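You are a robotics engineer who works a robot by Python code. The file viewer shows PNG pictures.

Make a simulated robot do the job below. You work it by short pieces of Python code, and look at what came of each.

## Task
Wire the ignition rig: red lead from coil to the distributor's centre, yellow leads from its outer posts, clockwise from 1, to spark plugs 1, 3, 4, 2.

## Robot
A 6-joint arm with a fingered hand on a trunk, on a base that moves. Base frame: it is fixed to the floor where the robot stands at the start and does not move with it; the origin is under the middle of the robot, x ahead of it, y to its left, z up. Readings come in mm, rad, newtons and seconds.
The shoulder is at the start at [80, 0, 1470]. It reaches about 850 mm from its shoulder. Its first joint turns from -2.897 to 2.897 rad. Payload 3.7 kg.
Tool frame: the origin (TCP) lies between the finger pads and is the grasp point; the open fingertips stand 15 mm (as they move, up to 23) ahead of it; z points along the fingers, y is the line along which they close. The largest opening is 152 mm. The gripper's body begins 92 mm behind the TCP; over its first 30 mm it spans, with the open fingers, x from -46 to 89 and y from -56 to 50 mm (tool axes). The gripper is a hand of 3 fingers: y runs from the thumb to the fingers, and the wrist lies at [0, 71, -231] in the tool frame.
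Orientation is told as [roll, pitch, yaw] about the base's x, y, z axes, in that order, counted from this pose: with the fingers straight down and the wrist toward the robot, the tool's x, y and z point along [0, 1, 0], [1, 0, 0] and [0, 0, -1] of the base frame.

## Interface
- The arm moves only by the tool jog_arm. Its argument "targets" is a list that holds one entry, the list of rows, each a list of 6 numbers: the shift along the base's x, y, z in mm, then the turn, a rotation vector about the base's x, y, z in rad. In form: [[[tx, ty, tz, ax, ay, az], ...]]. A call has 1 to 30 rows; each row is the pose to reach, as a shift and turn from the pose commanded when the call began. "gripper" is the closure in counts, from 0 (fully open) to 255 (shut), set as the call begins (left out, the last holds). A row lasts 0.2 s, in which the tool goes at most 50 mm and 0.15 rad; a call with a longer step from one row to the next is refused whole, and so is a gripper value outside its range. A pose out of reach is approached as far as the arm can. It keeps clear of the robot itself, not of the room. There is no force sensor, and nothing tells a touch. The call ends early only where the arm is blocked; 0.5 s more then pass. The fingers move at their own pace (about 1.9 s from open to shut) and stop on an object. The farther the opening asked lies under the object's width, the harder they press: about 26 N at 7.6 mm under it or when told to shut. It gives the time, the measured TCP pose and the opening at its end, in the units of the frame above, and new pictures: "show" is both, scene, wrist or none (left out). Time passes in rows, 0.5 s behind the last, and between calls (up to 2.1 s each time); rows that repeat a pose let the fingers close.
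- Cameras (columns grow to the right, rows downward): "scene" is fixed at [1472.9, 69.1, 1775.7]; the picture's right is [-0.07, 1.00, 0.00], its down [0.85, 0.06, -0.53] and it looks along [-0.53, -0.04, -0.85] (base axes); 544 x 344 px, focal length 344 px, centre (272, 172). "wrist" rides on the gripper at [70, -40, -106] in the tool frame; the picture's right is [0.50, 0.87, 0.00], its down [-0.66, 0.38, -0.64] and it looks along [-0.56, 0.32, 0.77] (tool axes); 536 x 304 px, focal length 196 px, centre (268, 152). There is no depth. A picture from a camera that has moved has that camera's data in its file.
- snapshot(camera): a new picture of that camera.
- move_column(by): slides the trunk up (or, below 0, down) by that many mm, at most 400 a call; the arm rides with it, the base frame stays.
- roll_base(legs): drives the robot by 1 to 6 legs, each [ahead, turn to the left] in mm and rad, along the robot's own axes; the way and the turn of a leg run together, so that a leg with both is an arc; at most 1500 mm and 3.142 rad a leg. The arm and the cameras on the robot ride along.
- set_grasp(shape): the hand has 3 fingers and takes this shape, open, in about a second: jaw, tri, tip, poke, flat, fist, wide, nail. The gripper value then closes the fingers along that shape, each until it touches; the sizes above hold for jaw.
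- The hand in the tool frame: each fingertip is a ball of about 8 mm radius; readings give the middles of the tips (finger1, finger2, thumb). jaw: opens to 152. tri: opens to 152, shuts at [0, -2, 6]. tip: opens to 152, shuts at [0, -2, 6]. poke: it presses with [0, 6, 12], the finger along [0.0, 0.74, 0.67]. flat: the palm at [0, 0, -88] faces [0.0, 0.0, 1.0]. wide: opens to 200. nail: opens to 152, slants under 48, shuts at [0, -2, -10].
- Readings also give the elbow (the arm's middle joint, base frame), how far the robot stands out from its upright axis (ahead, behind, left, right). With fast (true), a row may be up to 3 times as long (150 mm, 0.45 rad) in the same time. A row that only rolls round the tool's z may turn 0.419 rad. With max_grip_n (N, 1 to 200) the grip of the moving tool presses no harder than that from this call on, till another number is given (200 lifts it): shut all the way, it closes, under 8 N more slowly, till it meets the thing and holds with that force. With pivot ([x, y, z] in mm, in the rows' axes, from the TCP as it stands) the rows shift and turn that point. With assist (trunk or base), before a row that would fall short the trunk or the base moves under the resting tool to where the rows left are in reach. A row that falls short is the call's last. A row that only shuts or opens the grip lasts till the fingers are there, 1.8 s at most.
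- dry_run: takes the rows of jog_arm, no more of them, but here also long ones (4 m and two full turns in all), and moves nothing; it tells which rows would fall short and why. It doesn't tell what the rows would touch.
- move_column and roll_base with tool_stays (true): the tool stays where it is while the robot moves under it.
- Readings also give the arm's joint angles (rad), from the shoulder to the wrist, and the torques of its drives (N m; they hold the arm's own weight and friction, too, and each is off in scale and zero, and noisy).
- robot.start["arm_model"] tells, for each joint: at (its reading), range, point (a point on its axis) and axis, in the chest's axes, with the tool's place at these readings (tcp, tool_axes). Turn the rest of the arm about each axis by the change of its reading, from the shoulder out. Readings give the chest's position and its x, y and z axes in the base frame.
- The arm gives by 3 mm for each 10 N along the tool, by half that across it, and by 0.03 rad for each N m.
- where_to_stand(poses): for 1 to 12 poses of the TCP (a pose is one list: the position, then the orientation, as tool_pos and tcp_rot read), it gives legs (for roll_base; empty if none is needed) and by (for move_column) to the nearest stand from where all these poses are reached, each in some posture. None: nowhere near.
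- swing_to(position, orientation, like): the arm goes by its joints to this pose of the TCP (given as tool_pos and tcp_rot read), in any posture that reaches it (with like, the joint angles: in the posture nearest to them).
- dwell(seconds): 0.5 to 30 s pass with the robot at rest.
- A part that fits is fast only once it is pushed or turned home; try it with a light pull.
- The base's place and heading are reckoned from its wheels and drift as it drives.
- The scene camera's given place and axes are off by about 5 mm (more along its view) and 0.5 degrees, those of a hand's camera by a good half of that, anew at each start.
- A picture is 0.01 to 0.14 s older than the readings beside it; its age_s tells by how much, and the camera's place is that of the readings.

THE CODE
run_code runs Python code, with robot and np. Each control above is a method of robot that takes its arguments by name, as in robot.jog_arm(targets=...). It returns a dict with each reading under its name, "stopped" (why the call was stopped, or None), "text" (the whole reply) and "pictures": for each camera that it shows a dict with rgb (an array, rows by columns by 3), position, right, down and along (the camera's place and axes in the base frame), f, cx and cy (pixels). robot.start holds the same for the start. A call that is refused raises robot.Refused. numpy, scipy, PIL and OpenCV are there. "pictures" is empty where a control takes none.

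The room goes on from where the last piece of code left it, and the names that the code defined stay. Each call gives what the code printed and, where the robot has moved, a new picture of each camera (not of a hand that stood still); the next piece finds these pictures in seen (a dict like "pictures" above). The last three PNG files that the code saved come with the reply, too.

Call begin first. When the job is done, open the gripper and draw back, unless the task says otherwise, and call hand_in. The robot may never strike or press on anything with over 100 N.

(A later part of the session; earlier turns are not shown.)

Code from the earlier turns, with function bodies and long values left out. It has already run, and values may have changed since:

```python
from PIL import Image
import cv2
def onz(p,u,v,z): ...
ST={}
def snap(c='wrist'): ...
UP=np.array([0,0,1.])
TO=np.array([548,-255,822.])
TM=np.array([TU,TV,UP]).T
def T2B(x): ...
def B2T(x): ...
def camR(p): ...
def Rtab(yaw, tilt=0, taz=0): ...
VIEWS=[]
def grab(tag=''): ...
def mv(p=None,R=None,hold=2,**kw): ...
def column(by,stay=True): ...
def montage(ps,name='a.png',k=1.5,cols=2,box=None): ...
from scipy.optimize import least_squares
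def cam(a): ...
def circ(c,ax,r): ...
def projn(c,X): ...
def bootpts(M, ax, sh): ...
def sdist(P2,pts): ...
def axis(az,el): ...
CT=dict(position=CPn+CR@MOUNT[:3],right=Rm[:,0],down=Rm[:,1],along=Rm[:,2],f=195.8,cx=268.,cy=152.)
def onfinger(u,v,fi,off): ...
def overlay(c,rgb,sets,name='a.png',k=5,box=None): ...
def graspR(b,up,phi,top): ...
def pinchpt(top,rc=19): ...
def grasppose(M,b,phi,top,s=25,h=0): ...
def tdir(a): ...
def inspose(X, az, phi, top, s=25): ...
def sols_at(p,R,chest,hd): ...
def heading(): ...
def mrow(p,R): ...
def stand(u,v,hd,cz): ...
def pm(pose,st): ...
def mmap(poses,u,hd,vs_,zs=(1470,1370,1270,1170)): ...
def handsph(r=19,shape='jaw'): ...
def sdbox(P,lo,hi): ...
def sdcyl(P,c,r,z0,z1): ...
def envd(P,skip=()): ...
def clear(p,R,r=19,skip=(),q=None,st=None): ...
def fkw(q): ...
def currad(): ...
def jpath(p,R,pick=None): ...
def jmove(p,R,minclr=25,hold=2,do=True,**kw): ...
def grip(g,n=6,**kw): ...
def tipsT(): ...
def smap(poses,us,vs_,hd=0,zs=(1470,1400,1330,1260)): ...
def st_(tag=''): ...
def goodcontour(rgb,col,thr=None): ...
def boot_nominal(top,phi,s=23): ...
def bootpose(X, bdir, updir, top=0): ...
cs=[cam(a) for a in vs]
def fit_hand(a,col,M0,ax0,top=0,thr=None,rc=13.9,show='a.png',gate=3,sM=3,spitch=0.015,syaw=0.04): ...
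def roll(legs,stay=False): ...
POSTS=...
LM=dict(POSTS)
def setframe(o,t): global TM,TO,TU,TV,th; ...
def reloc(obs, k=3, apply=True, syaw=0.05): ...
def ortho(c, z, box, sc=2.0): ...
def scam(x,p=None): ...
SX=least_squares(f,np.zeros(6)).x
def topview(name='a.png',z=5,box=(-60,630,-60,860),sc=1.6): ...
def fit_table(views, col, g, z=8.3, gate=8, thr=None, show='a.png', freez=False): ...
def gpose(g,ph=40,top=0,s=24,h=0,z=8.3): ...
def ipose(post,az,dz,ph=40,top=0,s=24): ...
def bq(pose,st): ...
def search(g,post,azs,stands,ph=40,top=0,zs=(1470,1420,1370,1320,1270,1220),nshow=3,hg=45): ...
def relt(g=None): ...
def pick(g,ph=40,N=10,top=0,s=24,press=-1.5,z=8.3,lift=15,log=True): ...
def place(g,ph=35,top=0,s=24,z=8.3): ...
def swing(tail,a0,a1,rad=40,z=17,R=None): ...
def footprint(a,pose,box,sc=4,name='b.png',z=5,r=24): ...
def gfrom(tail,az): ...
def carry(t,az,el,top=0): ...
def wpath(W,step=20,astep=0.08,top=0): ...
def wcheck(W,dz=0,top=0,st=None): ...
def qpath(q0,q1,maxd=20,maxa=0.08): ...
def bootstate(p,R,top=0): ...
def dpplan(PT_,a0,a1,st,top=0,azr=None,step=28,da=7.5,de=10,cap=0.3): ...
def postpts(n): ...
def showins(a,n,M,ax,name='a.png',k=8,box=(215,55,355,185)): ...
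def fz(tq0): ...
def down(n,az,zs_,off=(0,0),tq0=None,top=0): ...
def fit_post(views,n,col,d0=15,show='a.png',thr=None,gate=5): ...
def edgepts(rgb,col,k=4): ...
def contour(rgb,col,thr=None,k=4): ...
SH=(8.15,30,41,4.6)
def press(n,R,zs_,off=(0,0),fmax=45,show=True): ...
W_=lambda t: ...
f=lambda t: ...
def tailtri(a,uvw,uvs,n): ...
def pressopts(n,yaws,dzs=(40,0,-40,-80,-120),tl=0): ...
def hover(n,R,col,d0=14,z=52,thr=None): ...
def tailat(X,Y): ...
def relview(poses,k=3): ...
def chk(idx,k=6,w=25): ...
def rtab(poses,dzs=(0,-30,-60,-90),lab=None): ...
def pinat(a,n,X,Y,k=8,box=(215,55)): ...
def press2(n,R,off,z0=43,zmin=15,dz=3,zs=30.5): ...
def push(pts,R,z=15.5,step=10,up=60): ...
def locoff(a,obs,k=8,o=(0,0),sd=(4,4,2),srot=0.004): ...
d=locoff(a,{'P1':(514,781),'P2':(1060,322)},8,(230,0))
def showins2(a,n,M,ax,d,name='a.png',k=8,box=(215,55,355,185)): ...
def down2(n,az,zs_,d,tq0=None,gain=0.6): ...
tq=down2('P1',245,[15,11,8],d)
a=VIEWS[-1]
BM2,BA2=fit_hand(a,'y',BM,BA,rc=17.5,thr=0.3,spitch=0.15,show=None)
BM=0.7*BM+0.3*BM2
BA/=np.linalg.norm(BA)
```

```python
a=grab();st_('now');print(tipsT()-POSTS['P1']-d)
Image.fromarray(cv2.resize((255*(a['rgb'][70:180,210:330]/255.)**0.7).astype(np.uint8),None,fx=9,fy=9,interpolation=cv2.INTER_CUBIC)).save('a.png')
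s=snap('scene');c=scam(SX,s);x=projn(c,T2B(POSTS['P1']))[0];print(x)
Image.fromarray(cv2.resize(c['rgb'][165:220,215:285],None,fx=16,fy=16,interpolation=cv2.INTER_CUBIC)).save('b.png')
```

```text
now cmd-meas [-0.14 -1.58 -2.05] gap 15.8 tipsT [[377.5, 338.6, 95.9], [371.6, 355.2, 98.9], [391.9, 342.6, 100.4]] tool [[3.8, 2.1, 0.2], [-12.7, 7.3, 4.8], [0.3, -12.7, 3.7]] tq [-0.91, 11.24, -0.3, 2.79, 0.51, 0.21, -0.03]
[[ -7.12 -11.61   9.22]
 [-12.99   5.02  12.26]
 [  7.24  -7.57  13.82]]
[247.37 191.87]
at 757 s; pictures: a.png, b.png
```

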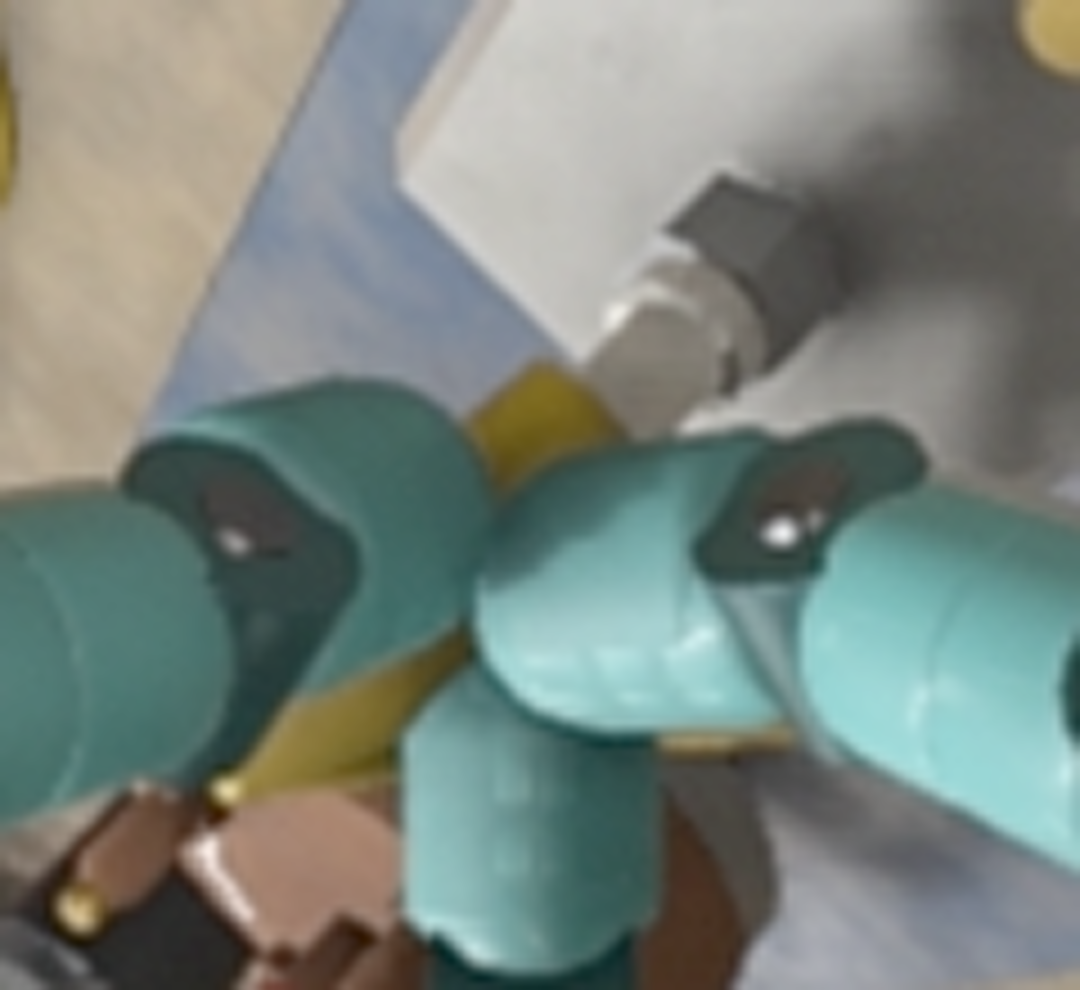

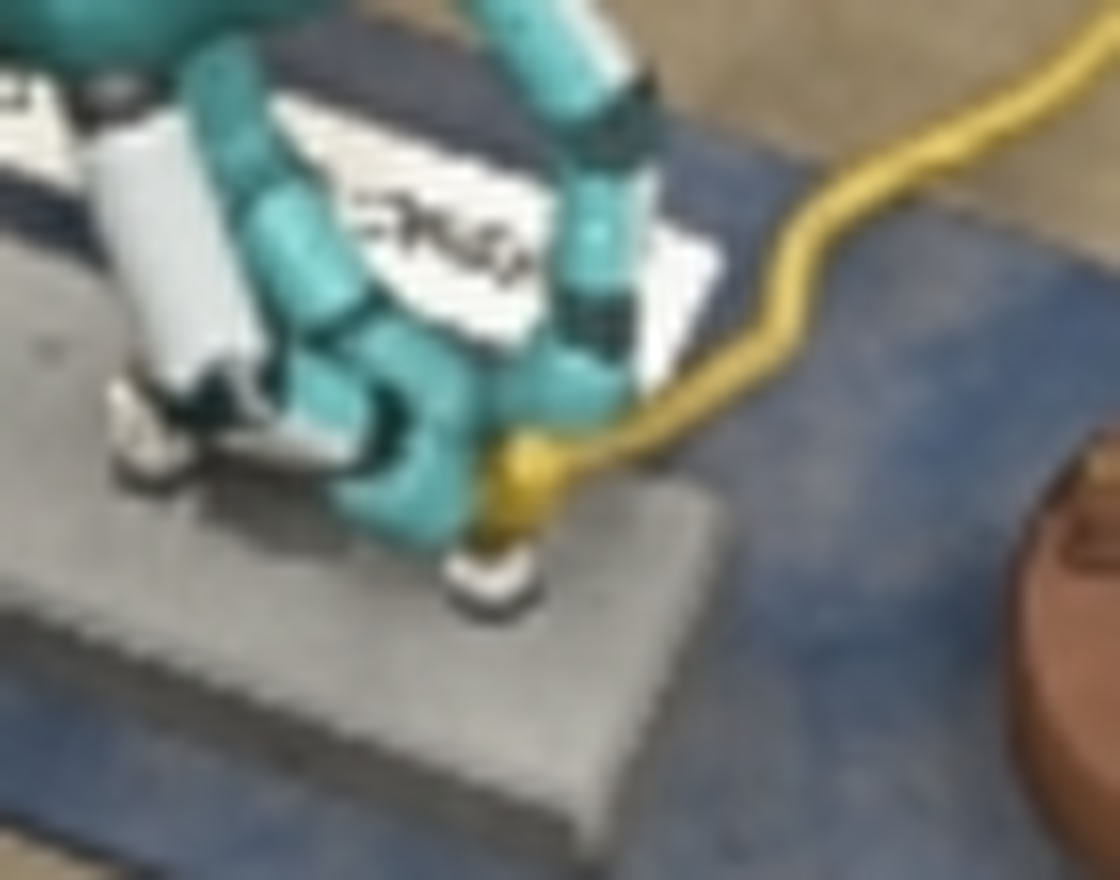

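```python
grip(205,4,max_grip_n=200);a=grab();st_('open');print(tipsT()-POSTS['P1']-d)
Image.fromarray(cv2.resize((255*(a['rgb'][70:180,210:330]/255.)**0.7).astype(np.uint8),None,fx=9,fy=9,interpolation=cv2.INTER_CUBIC)).save('a.png')
s=snap('scene');c=scam(SX,s)
Image.fromarray(cv2.resize(c['rgb'][165:220,215:285],None,fx=16,fy=16,interpolation=cv2.INTER_CUBIC)).save('b.png')
```

```text
open cmd-meas [-0.73 -1.35  0.45] gap 29.9 tipsT [[373.8, 329.2, 78.0], [367.6, 364.6, 97.5], [403.6, 343.3, 100.9]] tool [[18.7, 11.2, 5.8], [-22.1, 11.7, 7.5], [-0.3, -24.1, 5.7]] tq [-0.69, 12.15, -0.35, 3.71, 1.0, 0.32, 0.11]
[[-10.78 -20.95  -8.6 ]
 [-17.    14.42  10.84]
 [ 19.    -6.85  14.23]]
at 760 s; pictures: scene, wrist, a.png, b.png
```

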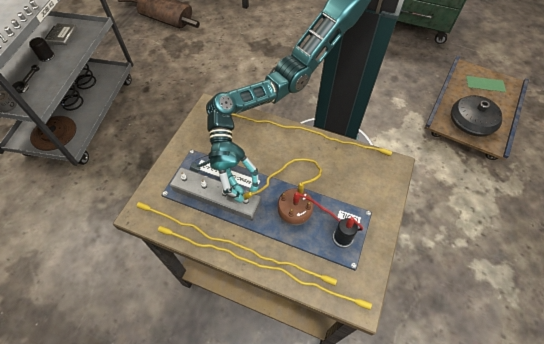

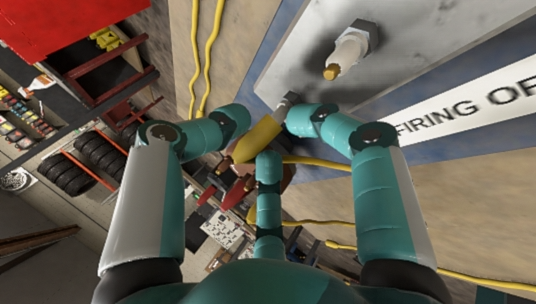

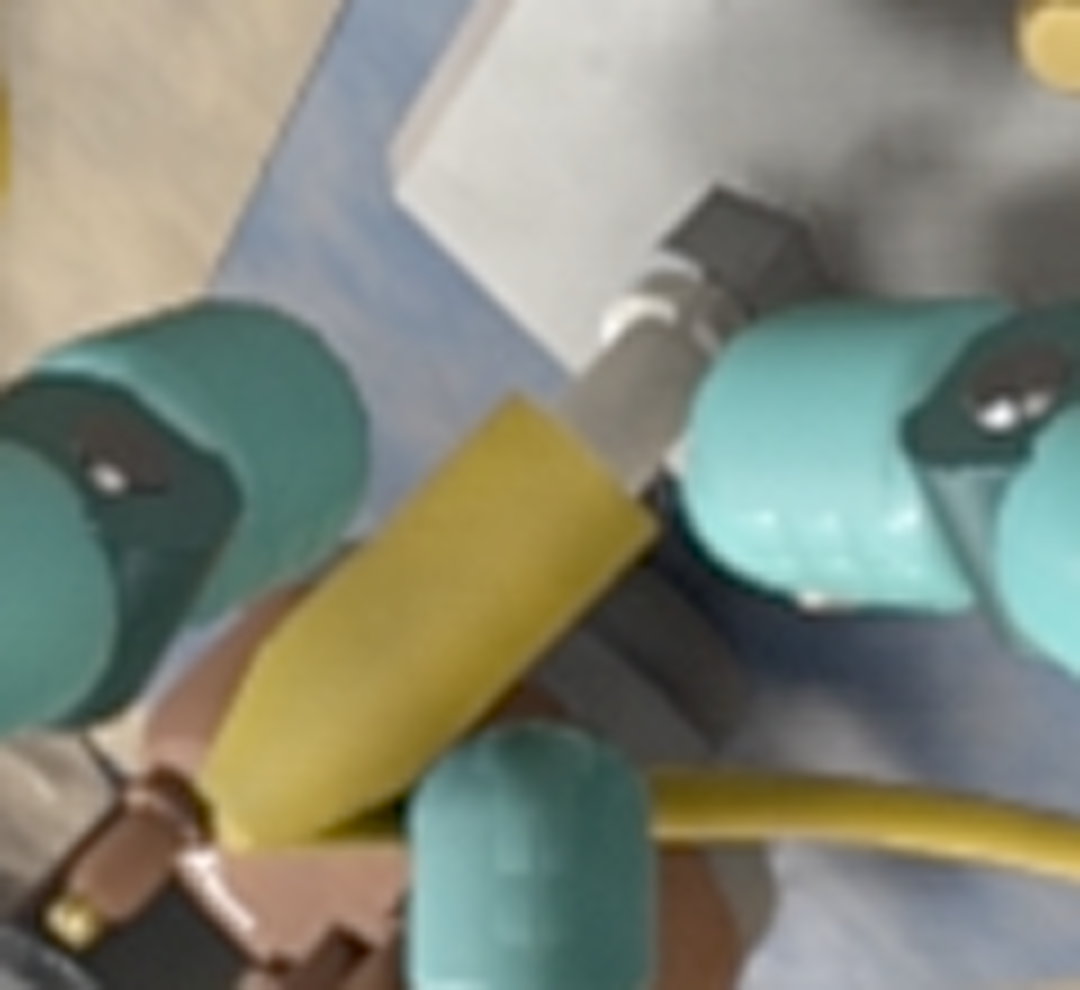

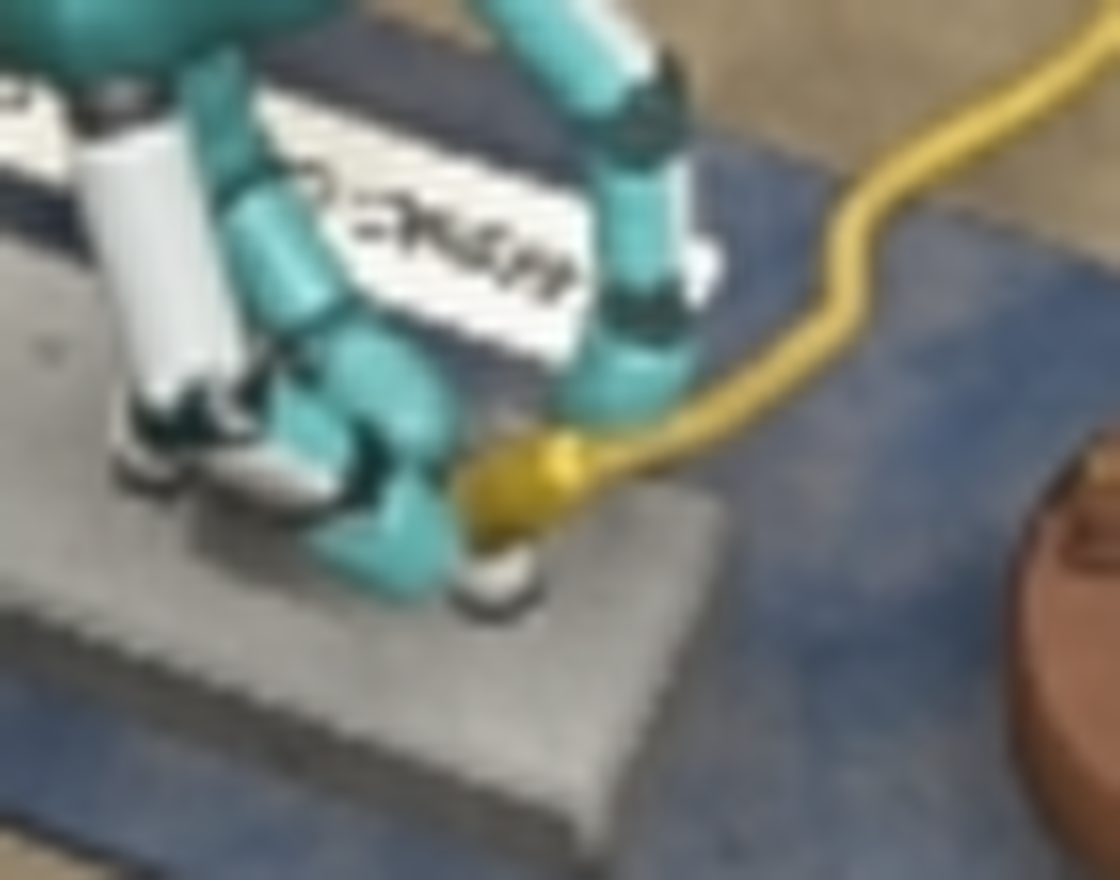

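```python
def fit_free(a,M0,ax0,col='y',thr=0.33,gate=6,sM=(2,2,3),sa=0.3,show='a.png'):
    c=cam(a);pts=goodcontour(c['rgb'],col,thr);x=np.zeros(5)
    def un(x):
        ax=np.array(ax0,float)+[x[3]/40,x[4]/40,0];ax/=np.linalg.norm(ax);return T2B(np.array(M0)+x[:3]),TM@ax
    for gt in (gate,3,2,1.5):
        M,ax=un(x);dd=sdist(projn(c,bootpts(M,ax,SH)),pts);t=projn(c,[M+ax*20,M+ax*39]);e=(t[1]-t[0])/np.linalg.norm(t[1]-t[0])
        sel=pts[(abs(dd)<gt)&((pts-t[1])@e<0)]
        f=lambda x:np.r_[sdist(projn(c,bootpts(*un(x),SH)),sel)/0.5*np.sqrt(20/max(len(sel),20)),x[:3]/np.array(sM),x[3:]/40/sa]
        r=least_squares(f,x,loss='soft_l1',f_scale=1.5);x=r.x
    M,ax=un(x);at=ax@TM;print('mouth',B2T(M),'dM',x[:3],'axis',at,'tilt %.1f to %.0f'%(np.degrees(np.arccos(at[2])),np.degrees(np.arctan2(at[1],at[0]))),'n',len(sel),'rms %.2f'%sdist(projn(c,bootpts(M,ax,SH)),sel).std())
    if show:
        b=projn(c,M+ax*20)[0].astype(int);box=(b[0]-55,b[1]-50,b[0]+55,b[1]+50)
        im=overlay(c,(255*(c['rgb']/255.)**0.7).astype(np.uint8),[(bootpts(M,ax,SH),(0,255,0),True),(circ(M,ax,SH[0]),(0,255,0),True)],None,9,box)
        for q in sel: cv2.circle(im,tuple(((q-box[:2])*9).astype(int)),1,(0,0,255),-1)
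        Image.fromarray(im).save(show)
    return B2T(M),at
pin=np.array(POSTS['P1'])+d
Mb,Ab=fit_free(a,pin+[0,-1,-5],[0.05,0.45,0.89])
print('tail',Mb+41*Ab-pin)
# scene check
for nm,X,Y in (('tail',568,462),('cable',680,425),('cable2',760,378)):
    for z in (115,105,95,85):
        px=np.array([215+X/16,165+Y/16]);ray=c['along']+c['right']*(px[0]-272)/c['f']+c['down']*(px[1]-172)/c['f']
        o,Mt=c['frame'];p0=(c['position']-o)@Mt;r_=ray@Mt;print(nm,z,(p0+r_*(z-p0[2])/r_[2]-POSTS['P1']).round(1),end='; ')
    print()
px=np.array([215+492/16,165+585/16]);ray=c['along']+c['right']*(px[0]-272)/c['f']+c['down']*(px[1]-172)/c['f'];r_=ray@Mt;print('base',p0+r_*(58-p0[2])/r_[2]-POSTS['P1'])
```

```text
mouth [384.76 348.38  80.06] dM [ 0.14 -0.8  -1.57] axis [0.03 0.34 0.94] tilt 20.2 to 85 n 120 rms 0.56
tail [ 1.27 12.34 31.9 ]
tail 115 [ 2.5 18.8 31. ]; tail 105 [-2.2 16.1 21. ]; tail 95 [-6.8 13.4 11. ]; tail 85 [-11.4  10.7   1. ]; 
cable 115 [-11.3  33.8  31. ]; cable 105 [-16.1  31.3  21. ]; cable 95 [-20.9  28.8  11. ]; cable 85 [-25.7  26.3   1. ]; 
cable2 115 [-25.  43.  31.]; cable2 105 [-29.9  40.6  21. ]; cable2 95 [-34.9  38.2  11. ]; cable2 85 [-39.9  35.8   1. ]; 
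base [  4.2    0.93 -26.  ]
at 760 s; pictures: a.png
```

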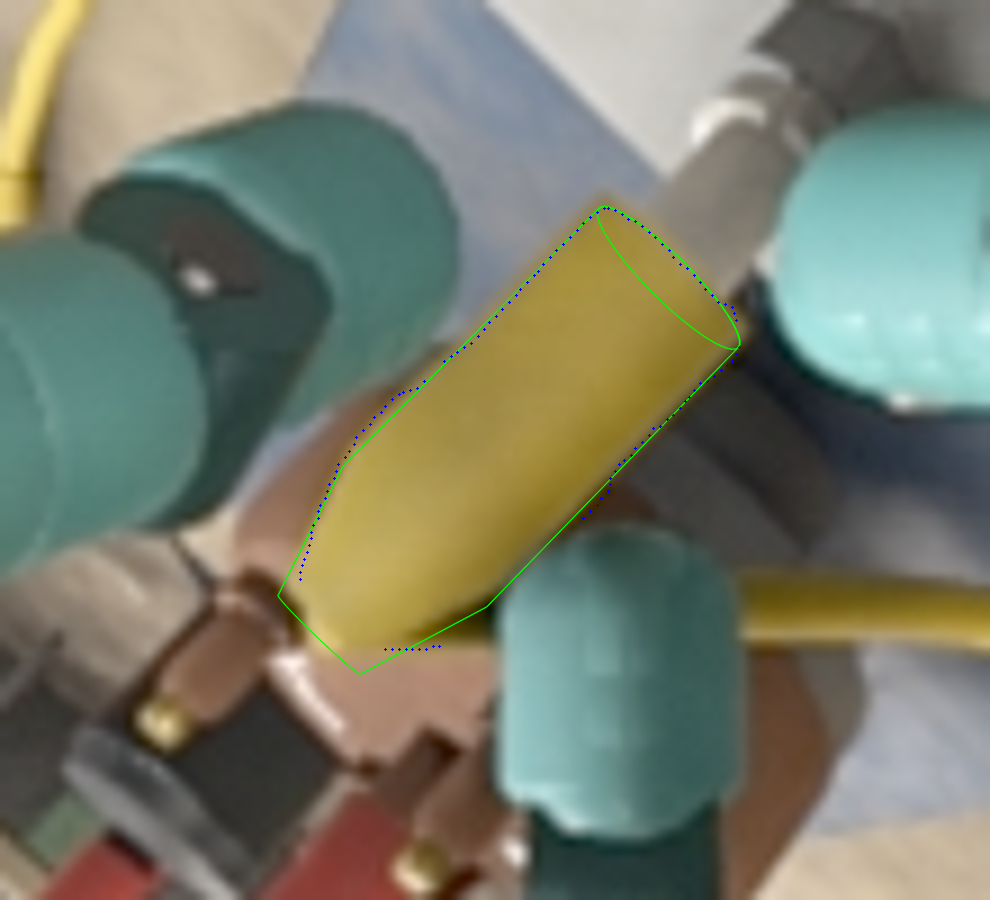

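```python
for yaw in (-1.57,-1.75,-1.9):
    print(yaw,clear(T2B(pin+[0,0,10]),Rtab(yaw),16,skip=('P1',)),clear(T2B(pin+[0,0,23]),Rtab(yaw),36,skip=('P1',)));rtab([(T2B(pin+[0,0,z]),Rtab(yaw)) for z in (8,80)],dzs=(60,30,0,-30,-60))
p1=ST['cp']+tdir(np.radians(235))*16+UP*12;p2=p1+tdir(np.radians(235))*14+UP*45
print(clear(p1,ST['cR'],24),clear(p2,ST['cR'],24))
```

```text
-1.57 (31.6, 'block', 0) (44.6, 'block', 0)
0 60: - | 30: - | 0: - | -30: - | -60: -
1 60: - | 30: - | 0: - | -30: - | -60: -
-1.75 (31.6, 'block', 0) (40.7, 'P2', 0)
0 60: - | 30: - | 0: - | -30: - | -60: -
1 60: - | 30: - | 0: - | -30: - | -60: -
-1.9 (31.6, 'block', 0) (36.0, 'P2', 0)
0 60: - | 30: - | 0: - | -30: - | -60: -
1 60: - | 30: - | 0: - | -30: - | -60: -
(20.3, 'P2', 2) (49.9, 'P2', 0)
at 760 s; pictures: none, as the robot has not moved
```

```python
print(ST['chest'],B2T(ST['chest']))
for yaw in (2.3,2.45,2.62,2.8,-2.1,-2.3,-2.6):
    print(yaw,'fingers at',[(round(np.degrees(yaw))+k)%360 for k in (60,-60,180)]);rtab([(T2B(pin+[0,0,z]),Rtab(yaw)) for z in (8,80)],dzs=(140,110,80,40,0))
```

```text
[ 385.1  297.  1245.9] [-309.13  476.74  423.45]
2.3 fingers at [192, 72, 312]
0 140: - | 110: - | 80: 0.54 (e0.58 w-1.08 r-2.31) | 40: 0.61 (e0.75 w-1.23 r-2.39) | 0: 0.55 (e0.84 w-1.34 r-2.45)
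1 140: 0.60 (e0.64 w-1.13 r-2.34) | 110: 0.61 (e0.75 w-1.23 r-2.39) | 80: 0.56 (e0.83 w-1.32 r-2.44) | 40: 0.52 (e0.89 w-1.41 r-2.48) | 0: 0.48 (e0.93 w-1.49 r-2.52)
2.45 fingers at [200, 80, 320]
0 140: - | 110: 0.46 (e0.49 w-0.92 r-2.43) | 80: 0.50 (e0.68 w-1.06 r-2.51) | 40: 0.44 (e0.82 w-1.20 r-2.57) | 0: 0.39 (e0.91 w-1.31 r-2.61)
1 140: 0.48 (e0.73 w-1.11 r-2.53) | 110: 0.43 (e0.83 w-1.20 r-2.57) | 80: 0.40 (e0.90 w-1.29 r-2.60) | 40: 0.36 (e0.95 w-1.39 r-2.64) | 0: 0.33 (e0.99 w-1.47 r-2.67)
2.62 fingers at [210, 90, 330]
0 140: - | 110: 0.32 (e0.60 w-0.91 r-2.68) | 80: 0.28 (e0.75 w-1.04 r-2.73) | 40: 0.24 (e0.88 w-1.17 r-2.77) | 0: 0.21 (e0.96 w-1.28 r-2.79)
1 140: 0.26 (e0.79 w-1.08 r-2.74) | 110: 0.23 (e0.88 w-1.18 r-2.77) | 80: 0.21 (e0.95 w-1.26 r-2.79) | 40: 0.19 (e1.00 w-1.36 r-2.81) | 0: 0.17 (e1.03 w-1.45 r-2.83)
2.8 fingers at [220, 100, 340]
0 140: 0.10 (e0.38 w-0.70 r-2.90) | 110: 0.06 (e0.65 w-0.89 r-2.94) | 80: 0.04 (e0.79 w-1.02 r-2.96) | 40: 0.02 (e0.91 w-1.15 r-2.98) | 0: 0.01 (e0.99 w-1.27 r-2.99)
1 140: 0.04 (e0.83 w-1.06 r-2.97) | 110: 0.02 (e0.91 w-1.16 r-2.98) | 80: 0.01 (e0.98 w-1.25 r-2.99) | 40: 0.00 (e1.03 w-1.35 r-3.00) | 0: -
-2.1 fingers at [300, 180, 60]
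0 140: - | 110: - | 80: - | 40: - | 0: -
1 140: - | 110: - | 80: - | 40: - | 0: -
-2.3 fingers at [288, 168, 48]
0 140: - | 110: - | 80: - | 40: - | 0: 0.45 (e0.49 w-1.39 r1.97)
1 140: - | 110: - | 80: 0.42 (e0.45 w-1.37 r1.95) | 40: 0.53 (e0.59 w-1.48 r2.04) | 0: 0.45 (e0.64 w-1.56 r2.09)
-2.6 fingers at [271, 151, 31]
0 140: - | 110: - | 80: 0.42 (e0.46 w-1.09 r2.16) | 40: 0.64 (e0.67 w-1.25 r2.26) | 0: 0.65 (e0.78 w-1.36 r2.33)
1 140: 0.51 (e0.54 w-1.14 r2.20) | 110: 0.64 (e0.68 w-1.25 r2.27) | 80: 0.67 (e0.77 w-1.34 r2.32) | 40: 0.57 (e0.84 w-1.43 r2.37) | 0: 0.50 (e0.87 w-1.51 r2.41)
at 760 s; pictures: none, as the robot has not moved
```

```python
mv(p1,step=4,hold=0);mv(p2,step=10,hold=1);a1=grab()
mv(p2+UP*50+tdir(np.radians(200))*30,step=20,hold=0)
column(50)
Rv=Rtab(2.62)
jmove(T2B(pin+[0,0,110]),Rv,gripper=140,minclr=45)
mv(T2B(pin+[0,0,65]),Rv,step=12,hold=3)
a=grab();print(len(VIEWS)-1)
c=cam(a);im=cv2.resize((255*(a['rgb'][0:180,170:370]/255.)**0.8).astype(np.uint8),None,fx=7,fy=7,interpolation=cv2.INTER_CUBIC)
for n in ('P1','P2','DR'):
    x=(projn(c,T2B(POSTS[n]))[0]-[170,0])*7;cv2.circle(im,(int(x[0]),int(x[1])),3,(0,255,0),-1);print(n,x)
Image.fromarray(im).save('a.png')
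```

```text
jpath 51 clear (79.5, 'P3', 12) box [338. 197. 180.] [500. 400. 300.] q [ 0.16  1.05  0.    1.01 -0.23 -1.4  -2.82]
182
P1 [689.81 697.07]
P2 [694.13  70.98]
DR [ 886.57 1327.31]
at 778 s; pictures: scene, wrist, a.png
```

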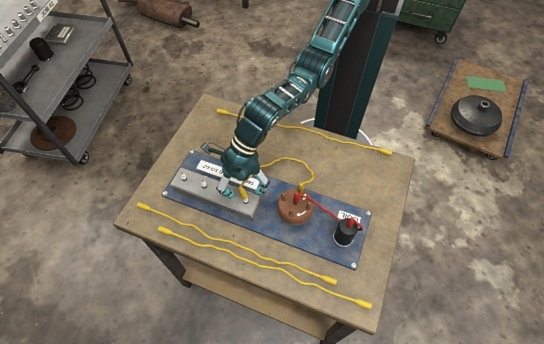

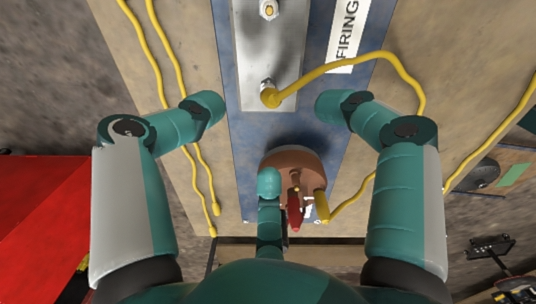

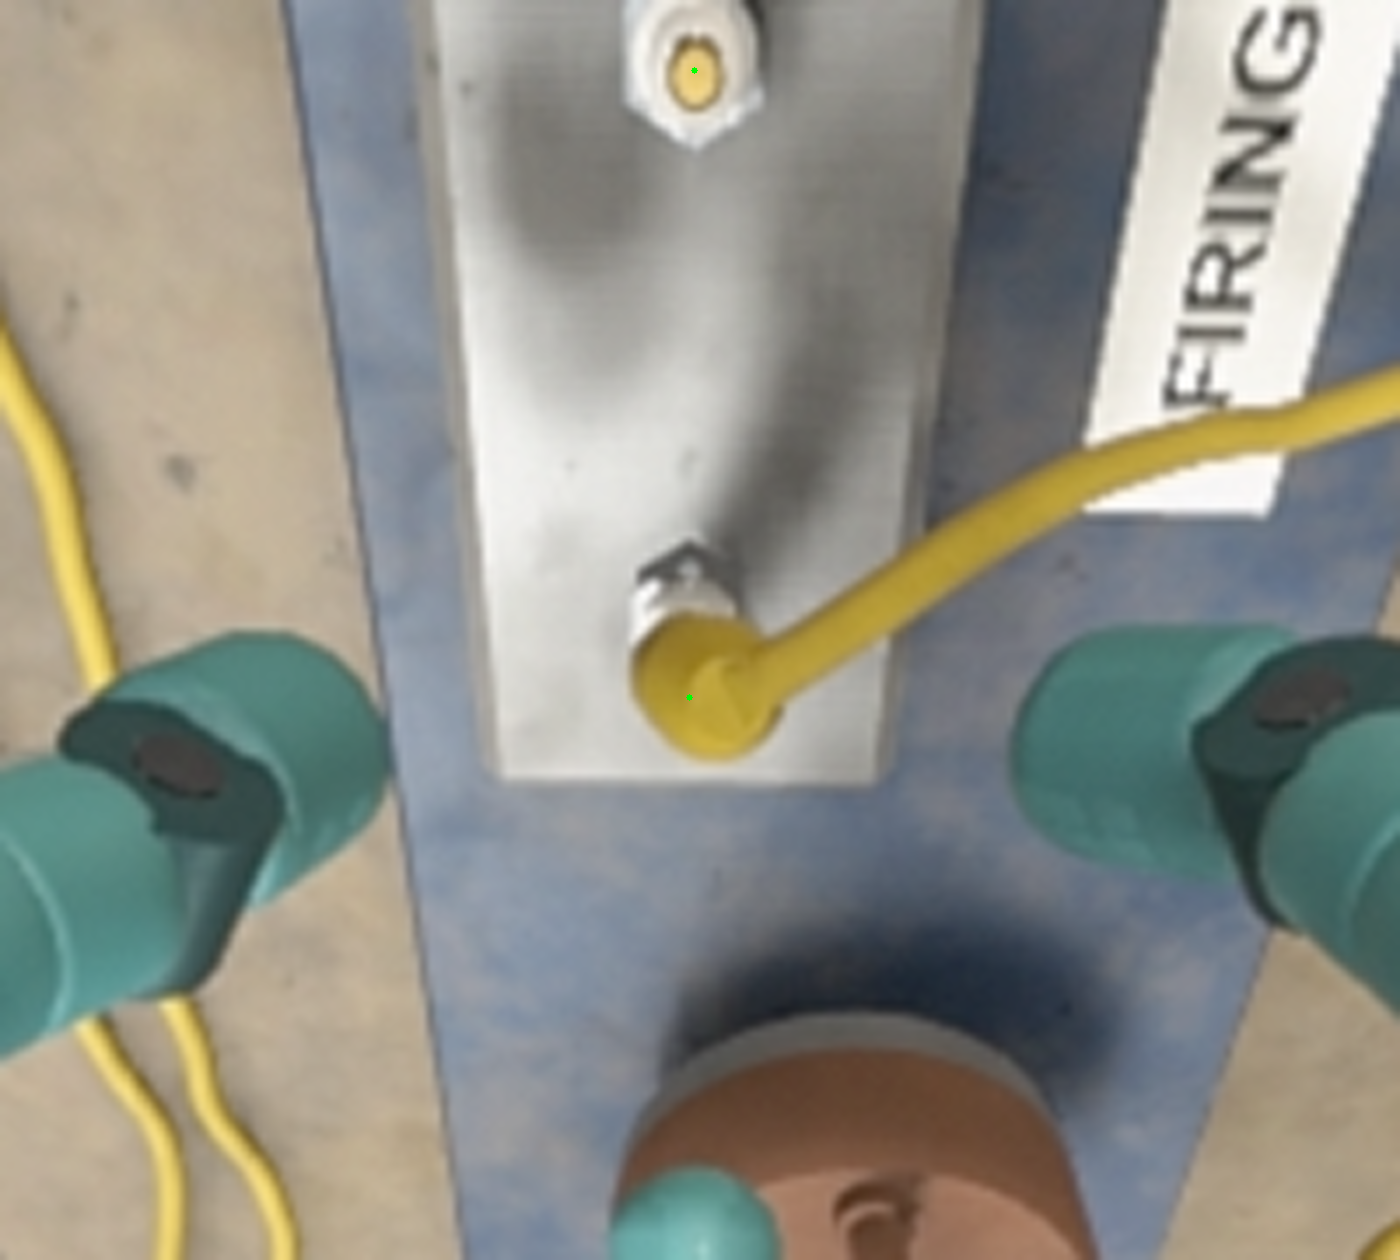

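```python
pin=np.array(POSTS['P1'])
Mb,Ab=fit_free(a,pin+[0,0,-6],[-0.1,-0.4,0.9],sM=(1.5,1.5,1.5),sa=0.2)
print('tail',Mb+41*Ab-pin)
for z in (110,115):print(B2T(onz(c,170+722/7,695/7,TO[2]+z))-pin)
for yaw in (1.45,1.57,1.7,-2.6):
    print(yaw,'fingers at',[(round(np.degrees(yaw))+k)%360 for k in (60,-60,180)]);rtab([(T2B(pin+[0,0,z]),Rtab(yaw)) for z in (8,80)],dzs=(30,0,-30,-60))
s=snap('scene');cs=scam(SX,s)
Image.fromarray(cv2.resize(cs['rgb'][165:220,215:285],None,fx=16,fy=16,interpolation=cv2.INTER_CUBIC)).save('b.png')
```

```text
mouth [386.22 349.33  77.87] dM [-0.88  0.23 -0.13] axis [-0.23 -0.29  0.93] tilt 22.0 to -128 n 53 rms 0.33
tail [-10.33 -11.85  31.89]
Traceback (most recent call last):
  File "code151", line 4, in <module>
    for z in (110,115):print(B2T(onz(c,170+722/7,695/7,TO[2]+z))-pin)
                                 ~~~^^^^^^^^^^^^^^^^^^^^^^^^^^^
  File "code2", line 8, in onz
    o,d=ray(p,u,v); return o+d*(z-o[2])/d[2]
        ~~~^^^^^^^
TypeError: 'numpy.ndarray' object is not callable
at 778 s; pictures: a.png
```

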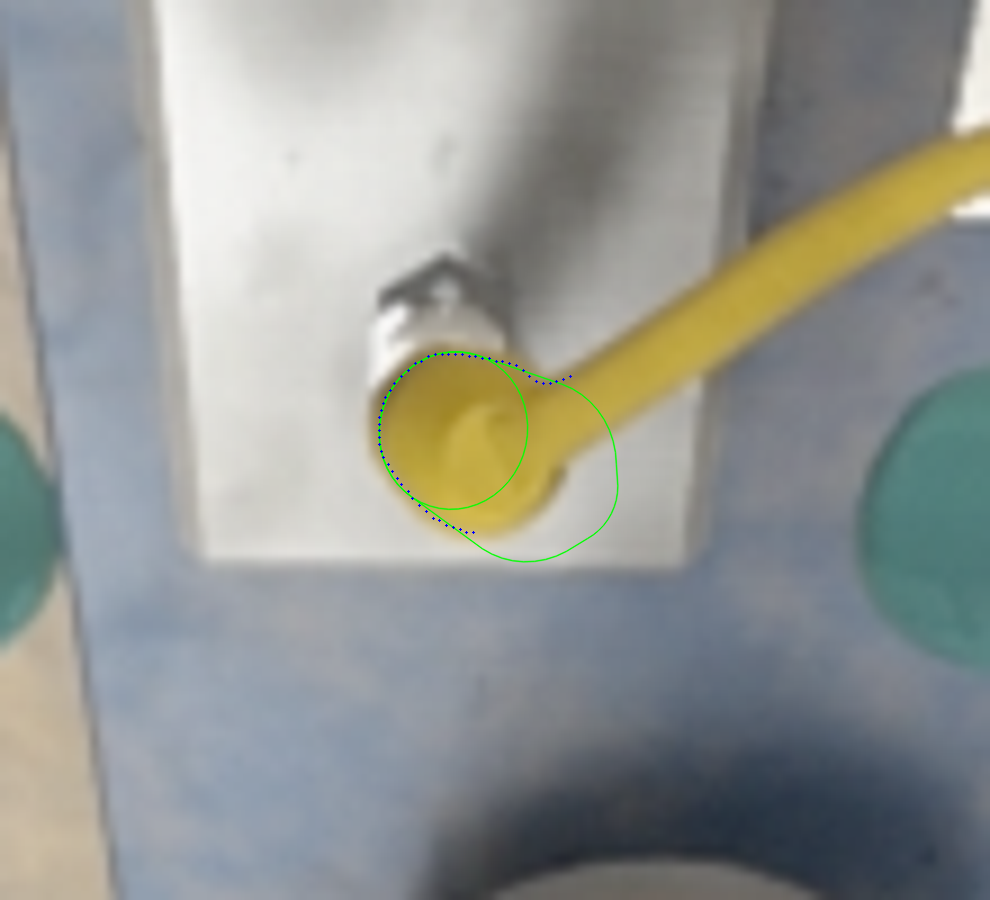

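```python
def ray(p,u,v):
    d_=np.array(p['along'])+np.array(p['right'])*(u-p['cx'])/p['f']+np.array(p['down'])*(v-p['cy'])/p['f']
    return np.array(p['position']),d_/np.linalg.norm(d_)
c=cam(a);X=T2B([380,350,100]);print(onz(c,*projn(c,X)[0],X[2])-X)
for z in (110,115):print(B2T(onz(c,170+722/7,695/7,TO[2]+z))-pin)
print('cable',[(B2T(onz(c,170+1000/7,515/7,TO[2]+z))-pin).round() for z in (100,90,80)])
for yaw in (1.45,1.57,1.7,-2.6):
    print(yaw,'fingers at',[(round(np.degrees(yaw))+k)%360 for k in (60,-60,180)]);rtab([(T2B(pin+[0,0,z]),Rtab(yaw)) for z in (8,80)],dzs=(30,0,-30,-60))
cs=scam(SX,snap('scene'))
Image.fromarray(cv2.resize(cs['rgb'][165:220,215:285],None,fx=16,fy=16,interpolation=cv2.INTER_CUBIC)).save('b.png')
```

```text
[ 0. -0.  0.]
[ -3.59 -12.55  26.  ]
[ -3.45 -14.9   31.  ]
cable [array([-34., -29.,  16.]), array([-36., -26.,   6.]), array([-39., -23.,  -4.])]
1.45 fingers at [143, 23, 263]
0 30: - | 0: - | -30: - | -60: -
1 30: - | 0: - | -30: - | -60: -
1.57 fingers at [150, 30, 270]
0 30: - | 0: - | -30: - | -60: -
1 30: - | 0: - | -30: - | -60: -
1.7 fingers at [157, 37, 277]
0 30: - | 0: - | -30: - | -60: -
1 30: - | 0: - | -30: - | -60: -
-2.6 fingers at [271, 151, 31]
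0 30: - | 0: 0.52 (e0.56 w-1.17 r2.22) | -30: 0.64 (e0.68 w-1.27 r2.28) | -60: 0.65 (e0.75 w-1.36 r2.33)
1 30: 0.68 (e0.71 w-1.31 r2.30) | 0: 0.62 (e0.78 w-1.38 r2.34) | -30: 0.56 (e0.82 w-1.45 r2.38) | -60: 0.50 (e0.84 w-1.51 r2.41)
at 778 s; pictures: b.png
```

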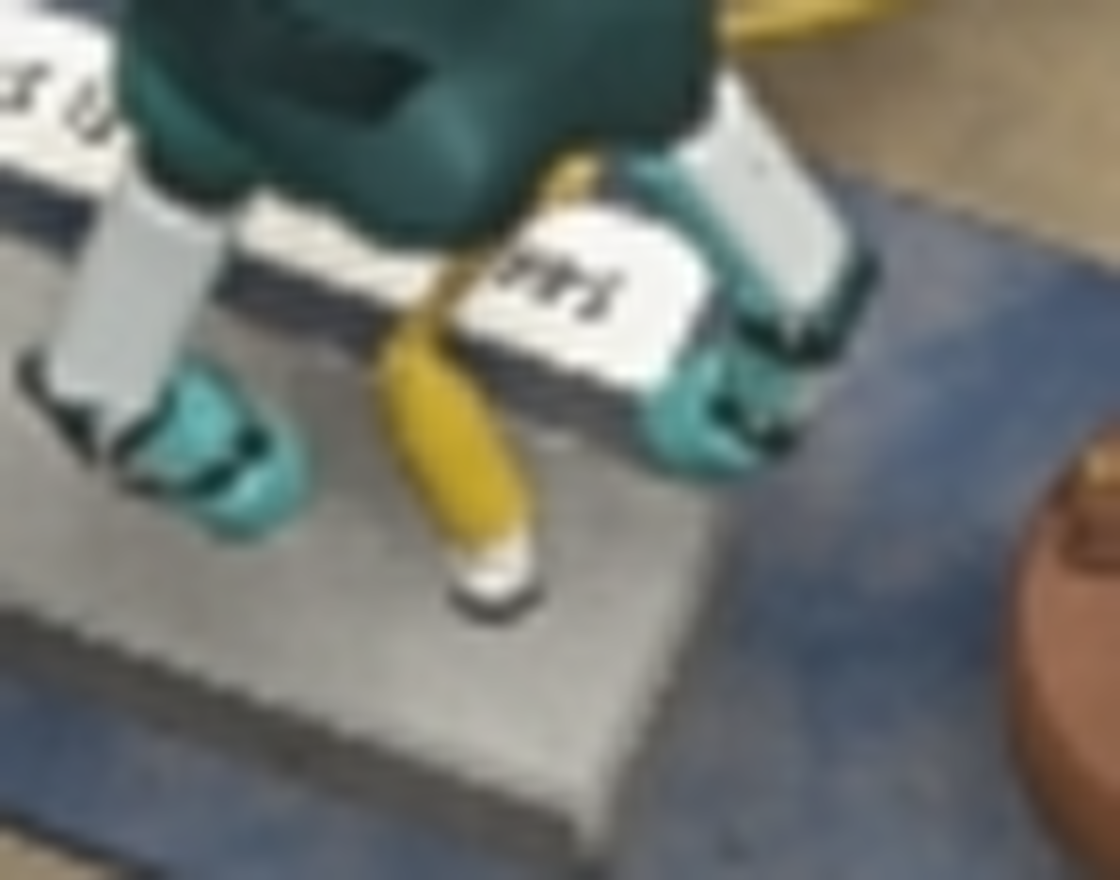

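```python
mv(T2B(pin+[0,0,115]),Rv,step=20,hold=0)
Rv=Rtab(-2.68)
jmove(T2B(pin+[0,0,115]),Rv,gripper=140,minclr=55)
mv(T2B(pin+[0,0,90]),Rv,step=15,hold=0)
column(-40)
mv(T2B(pin+[0,0,60]),Rv,step=12,hold=3)
def zoom(a,names,box=(120,0,420,180),k=5,name='a.png'):
    c=cam(a);im=cv2.resize((255*(a['rgb'][box[1]:box[3],box[0]:box[2]]/255.)**0.8).astype(np.uint8),None,fx=k,fy=k,interpolation=cv2.INTER_CUBIC)
    for n in names:
        x=(projn(c,T2B(LM[n]))[0]-box[:2])*k;cv2.circle(im,(int(x[0]),int(x[1])),2,(0,255,0),-1);print(n,x.round())
    Image.fromarray(im).save(name)
a=grab();zoom(a,['P1','P2','P3','DR'],(150,0,450,180),6)
```

```text
jpath 45 clear (88.1, 'DC', 0) box [387. 273. 199.] [530. 420. 301.] q [ 0.28  1.12  0.    0.87  0.45 -1.45  2.47]
P1 [719. 607.]
P2 [1152.  344.]
P3 [1742.  -16.]
DR [ 350. 1094.]
at 792 s; pictures: scene, wrist, a.png
```

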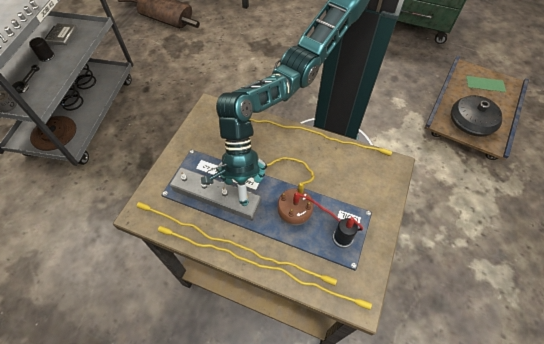

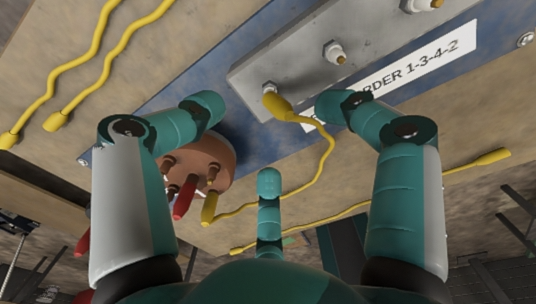

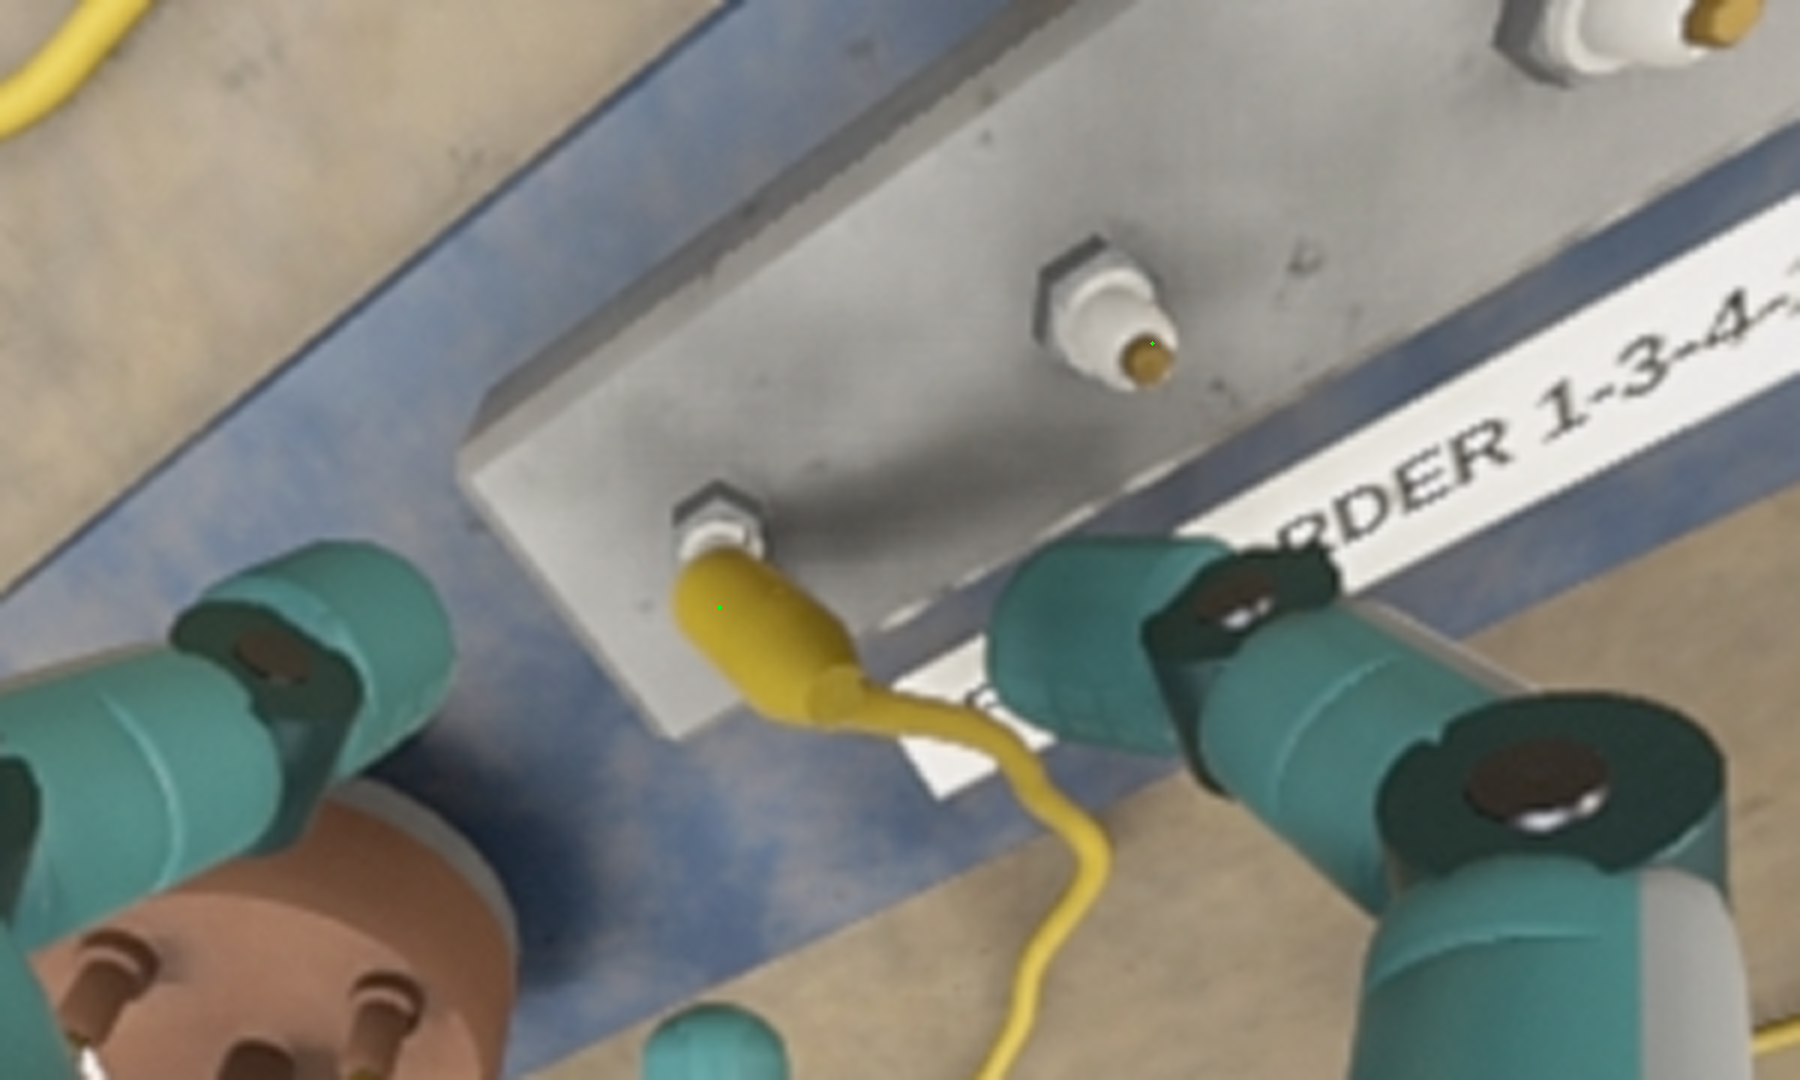

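```python
d=locoff(a,{'P2':(1149,368),'P3':(1727,18)},6,(150,0))
pin=np.array(POSTS['P1'])+d
c=cam(a);print('tail',B2T(onz(c,150+835/6,695/6,TO[2]+pin[2]+31))-pin)
mv(T2B(pin+[0,0,24]),Rv,step=6,hold=3,gripper=150);st_('around');print(tipsT()-pin)
a=grab();zoom(a,['P1'],(190,40,350,190),7)
```

```text
offset [-2.86  1.33 -0.53] +- [0.35 0.29 0.69] res px [-0.07 -0.06  0.06  0.05]
tail [ -3.48 -14.97  31.  ]
around cmd-meas [0.   1.69 0.92] gap 60.8 tipsT [[382.0, 309.6, 100.4], [351.0, 370.7, 100.6], [419.3, 366.2, 100.3]] tool [[34.0, 19.5, 6.2], [-34.5, 19.9, 6.0], [0.1, -39.2, 6.2]] tq [-0.22, 13.57, -0.36, 3.84, 0.4, 0.31, 0.01]
[[ -2.23 -40.83  16.95]
 [-33.24  20.25  17.08]
 [ 35.09  15.75  16.8 ]]
P1 [544. 553.]
at 794 s; pictures: scene, wrist, a.png
```

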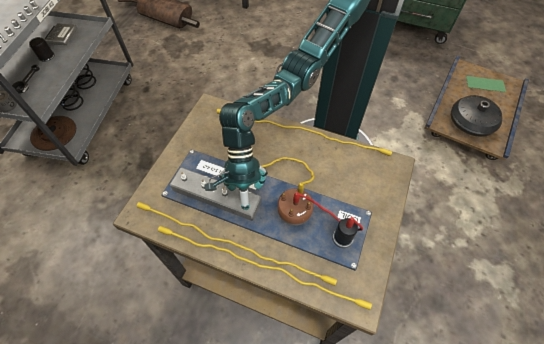

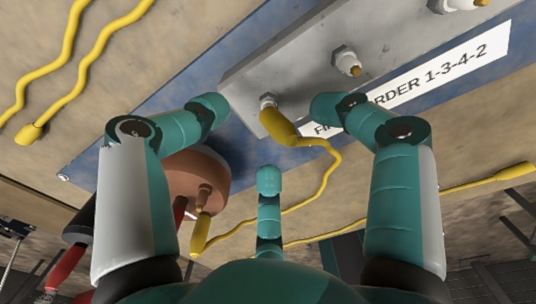

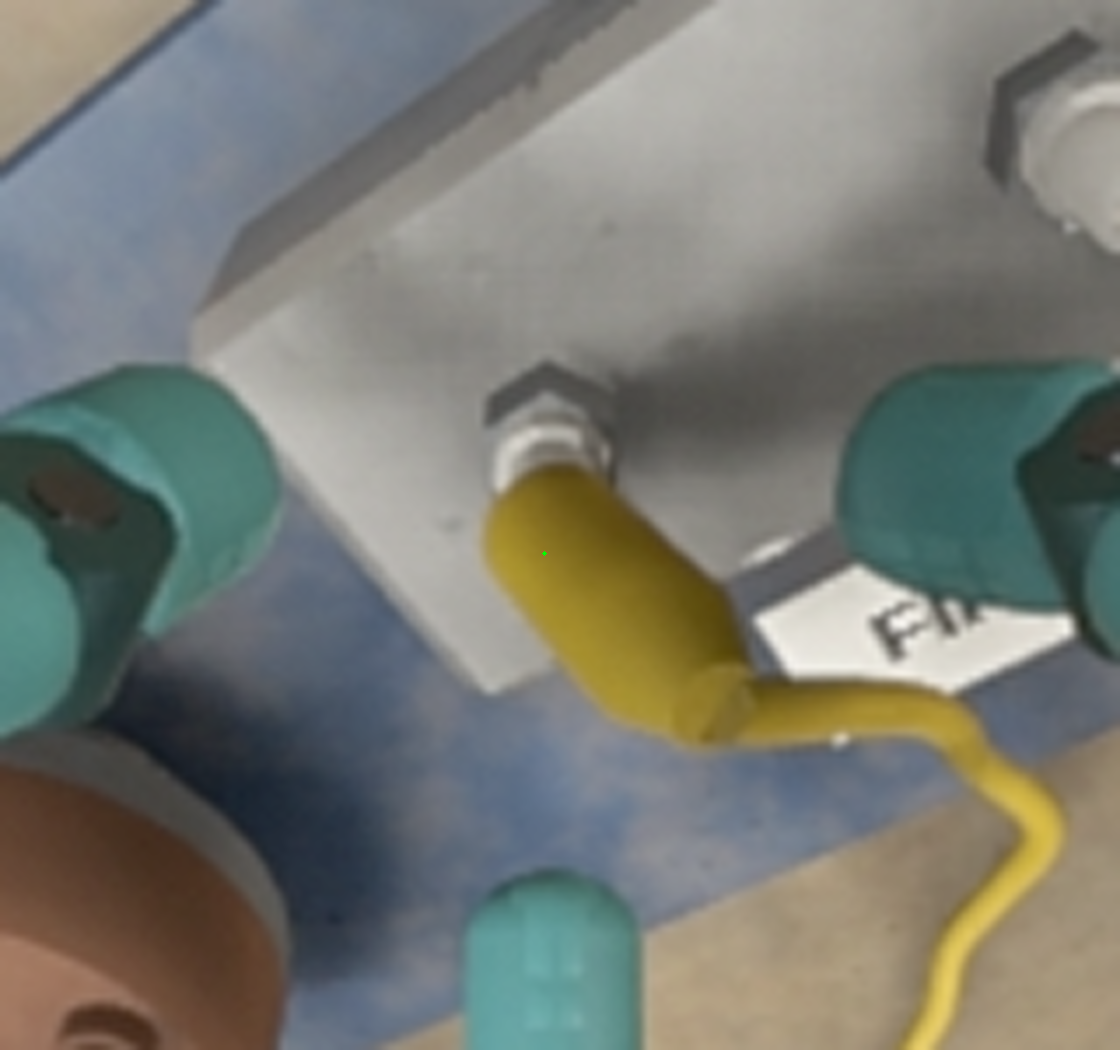

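```python
mv(T2B(pin+[0,1.4,24]),Rv,step=3,hold=1)
L=[]
for gcl in (188,198,206,214):
    grip(gcl,2,max_grip_n=8);L.append(grab());print(gcl,(tipsT()-pin).round(1).tolist())
grip(255,6,max_grip_n=8);L.append(grab());print((tipsT()-pin).round(1).tolist(),np.hypot(*np.array(ST['r']['fingertips'])[:,:2].T))
montage(L,'a.png',3,5,(215,65,325,175))
```

```text
188 [[-2.4, -26.5, 18.4], [-23.4, 14.6, 17.6], [24.9, 14.2, 17.6]]
198 [[-2.0, -22.2, 19.0], [-18.7, 13.9, 19.1], [21.4, 12.0, 17.7]]
206 [[-1.2, -22.9, 18.2], [-20.1, 14.2, 17.6], [20.1, 11.1, 18.2]]
214 [[-1.8, -20.0, 18.1], [-16.3, 12.6, 17.2], [18.8, 10.6, 17.7]]
[[-0.7, -14.7, 17.7], [-11.3, 8.5, 17.7], [11.8, 6.6, 18.1]] [15.41 13.83 13.2 ]
at 803 s; pictures: scene, wrist, a.png
```

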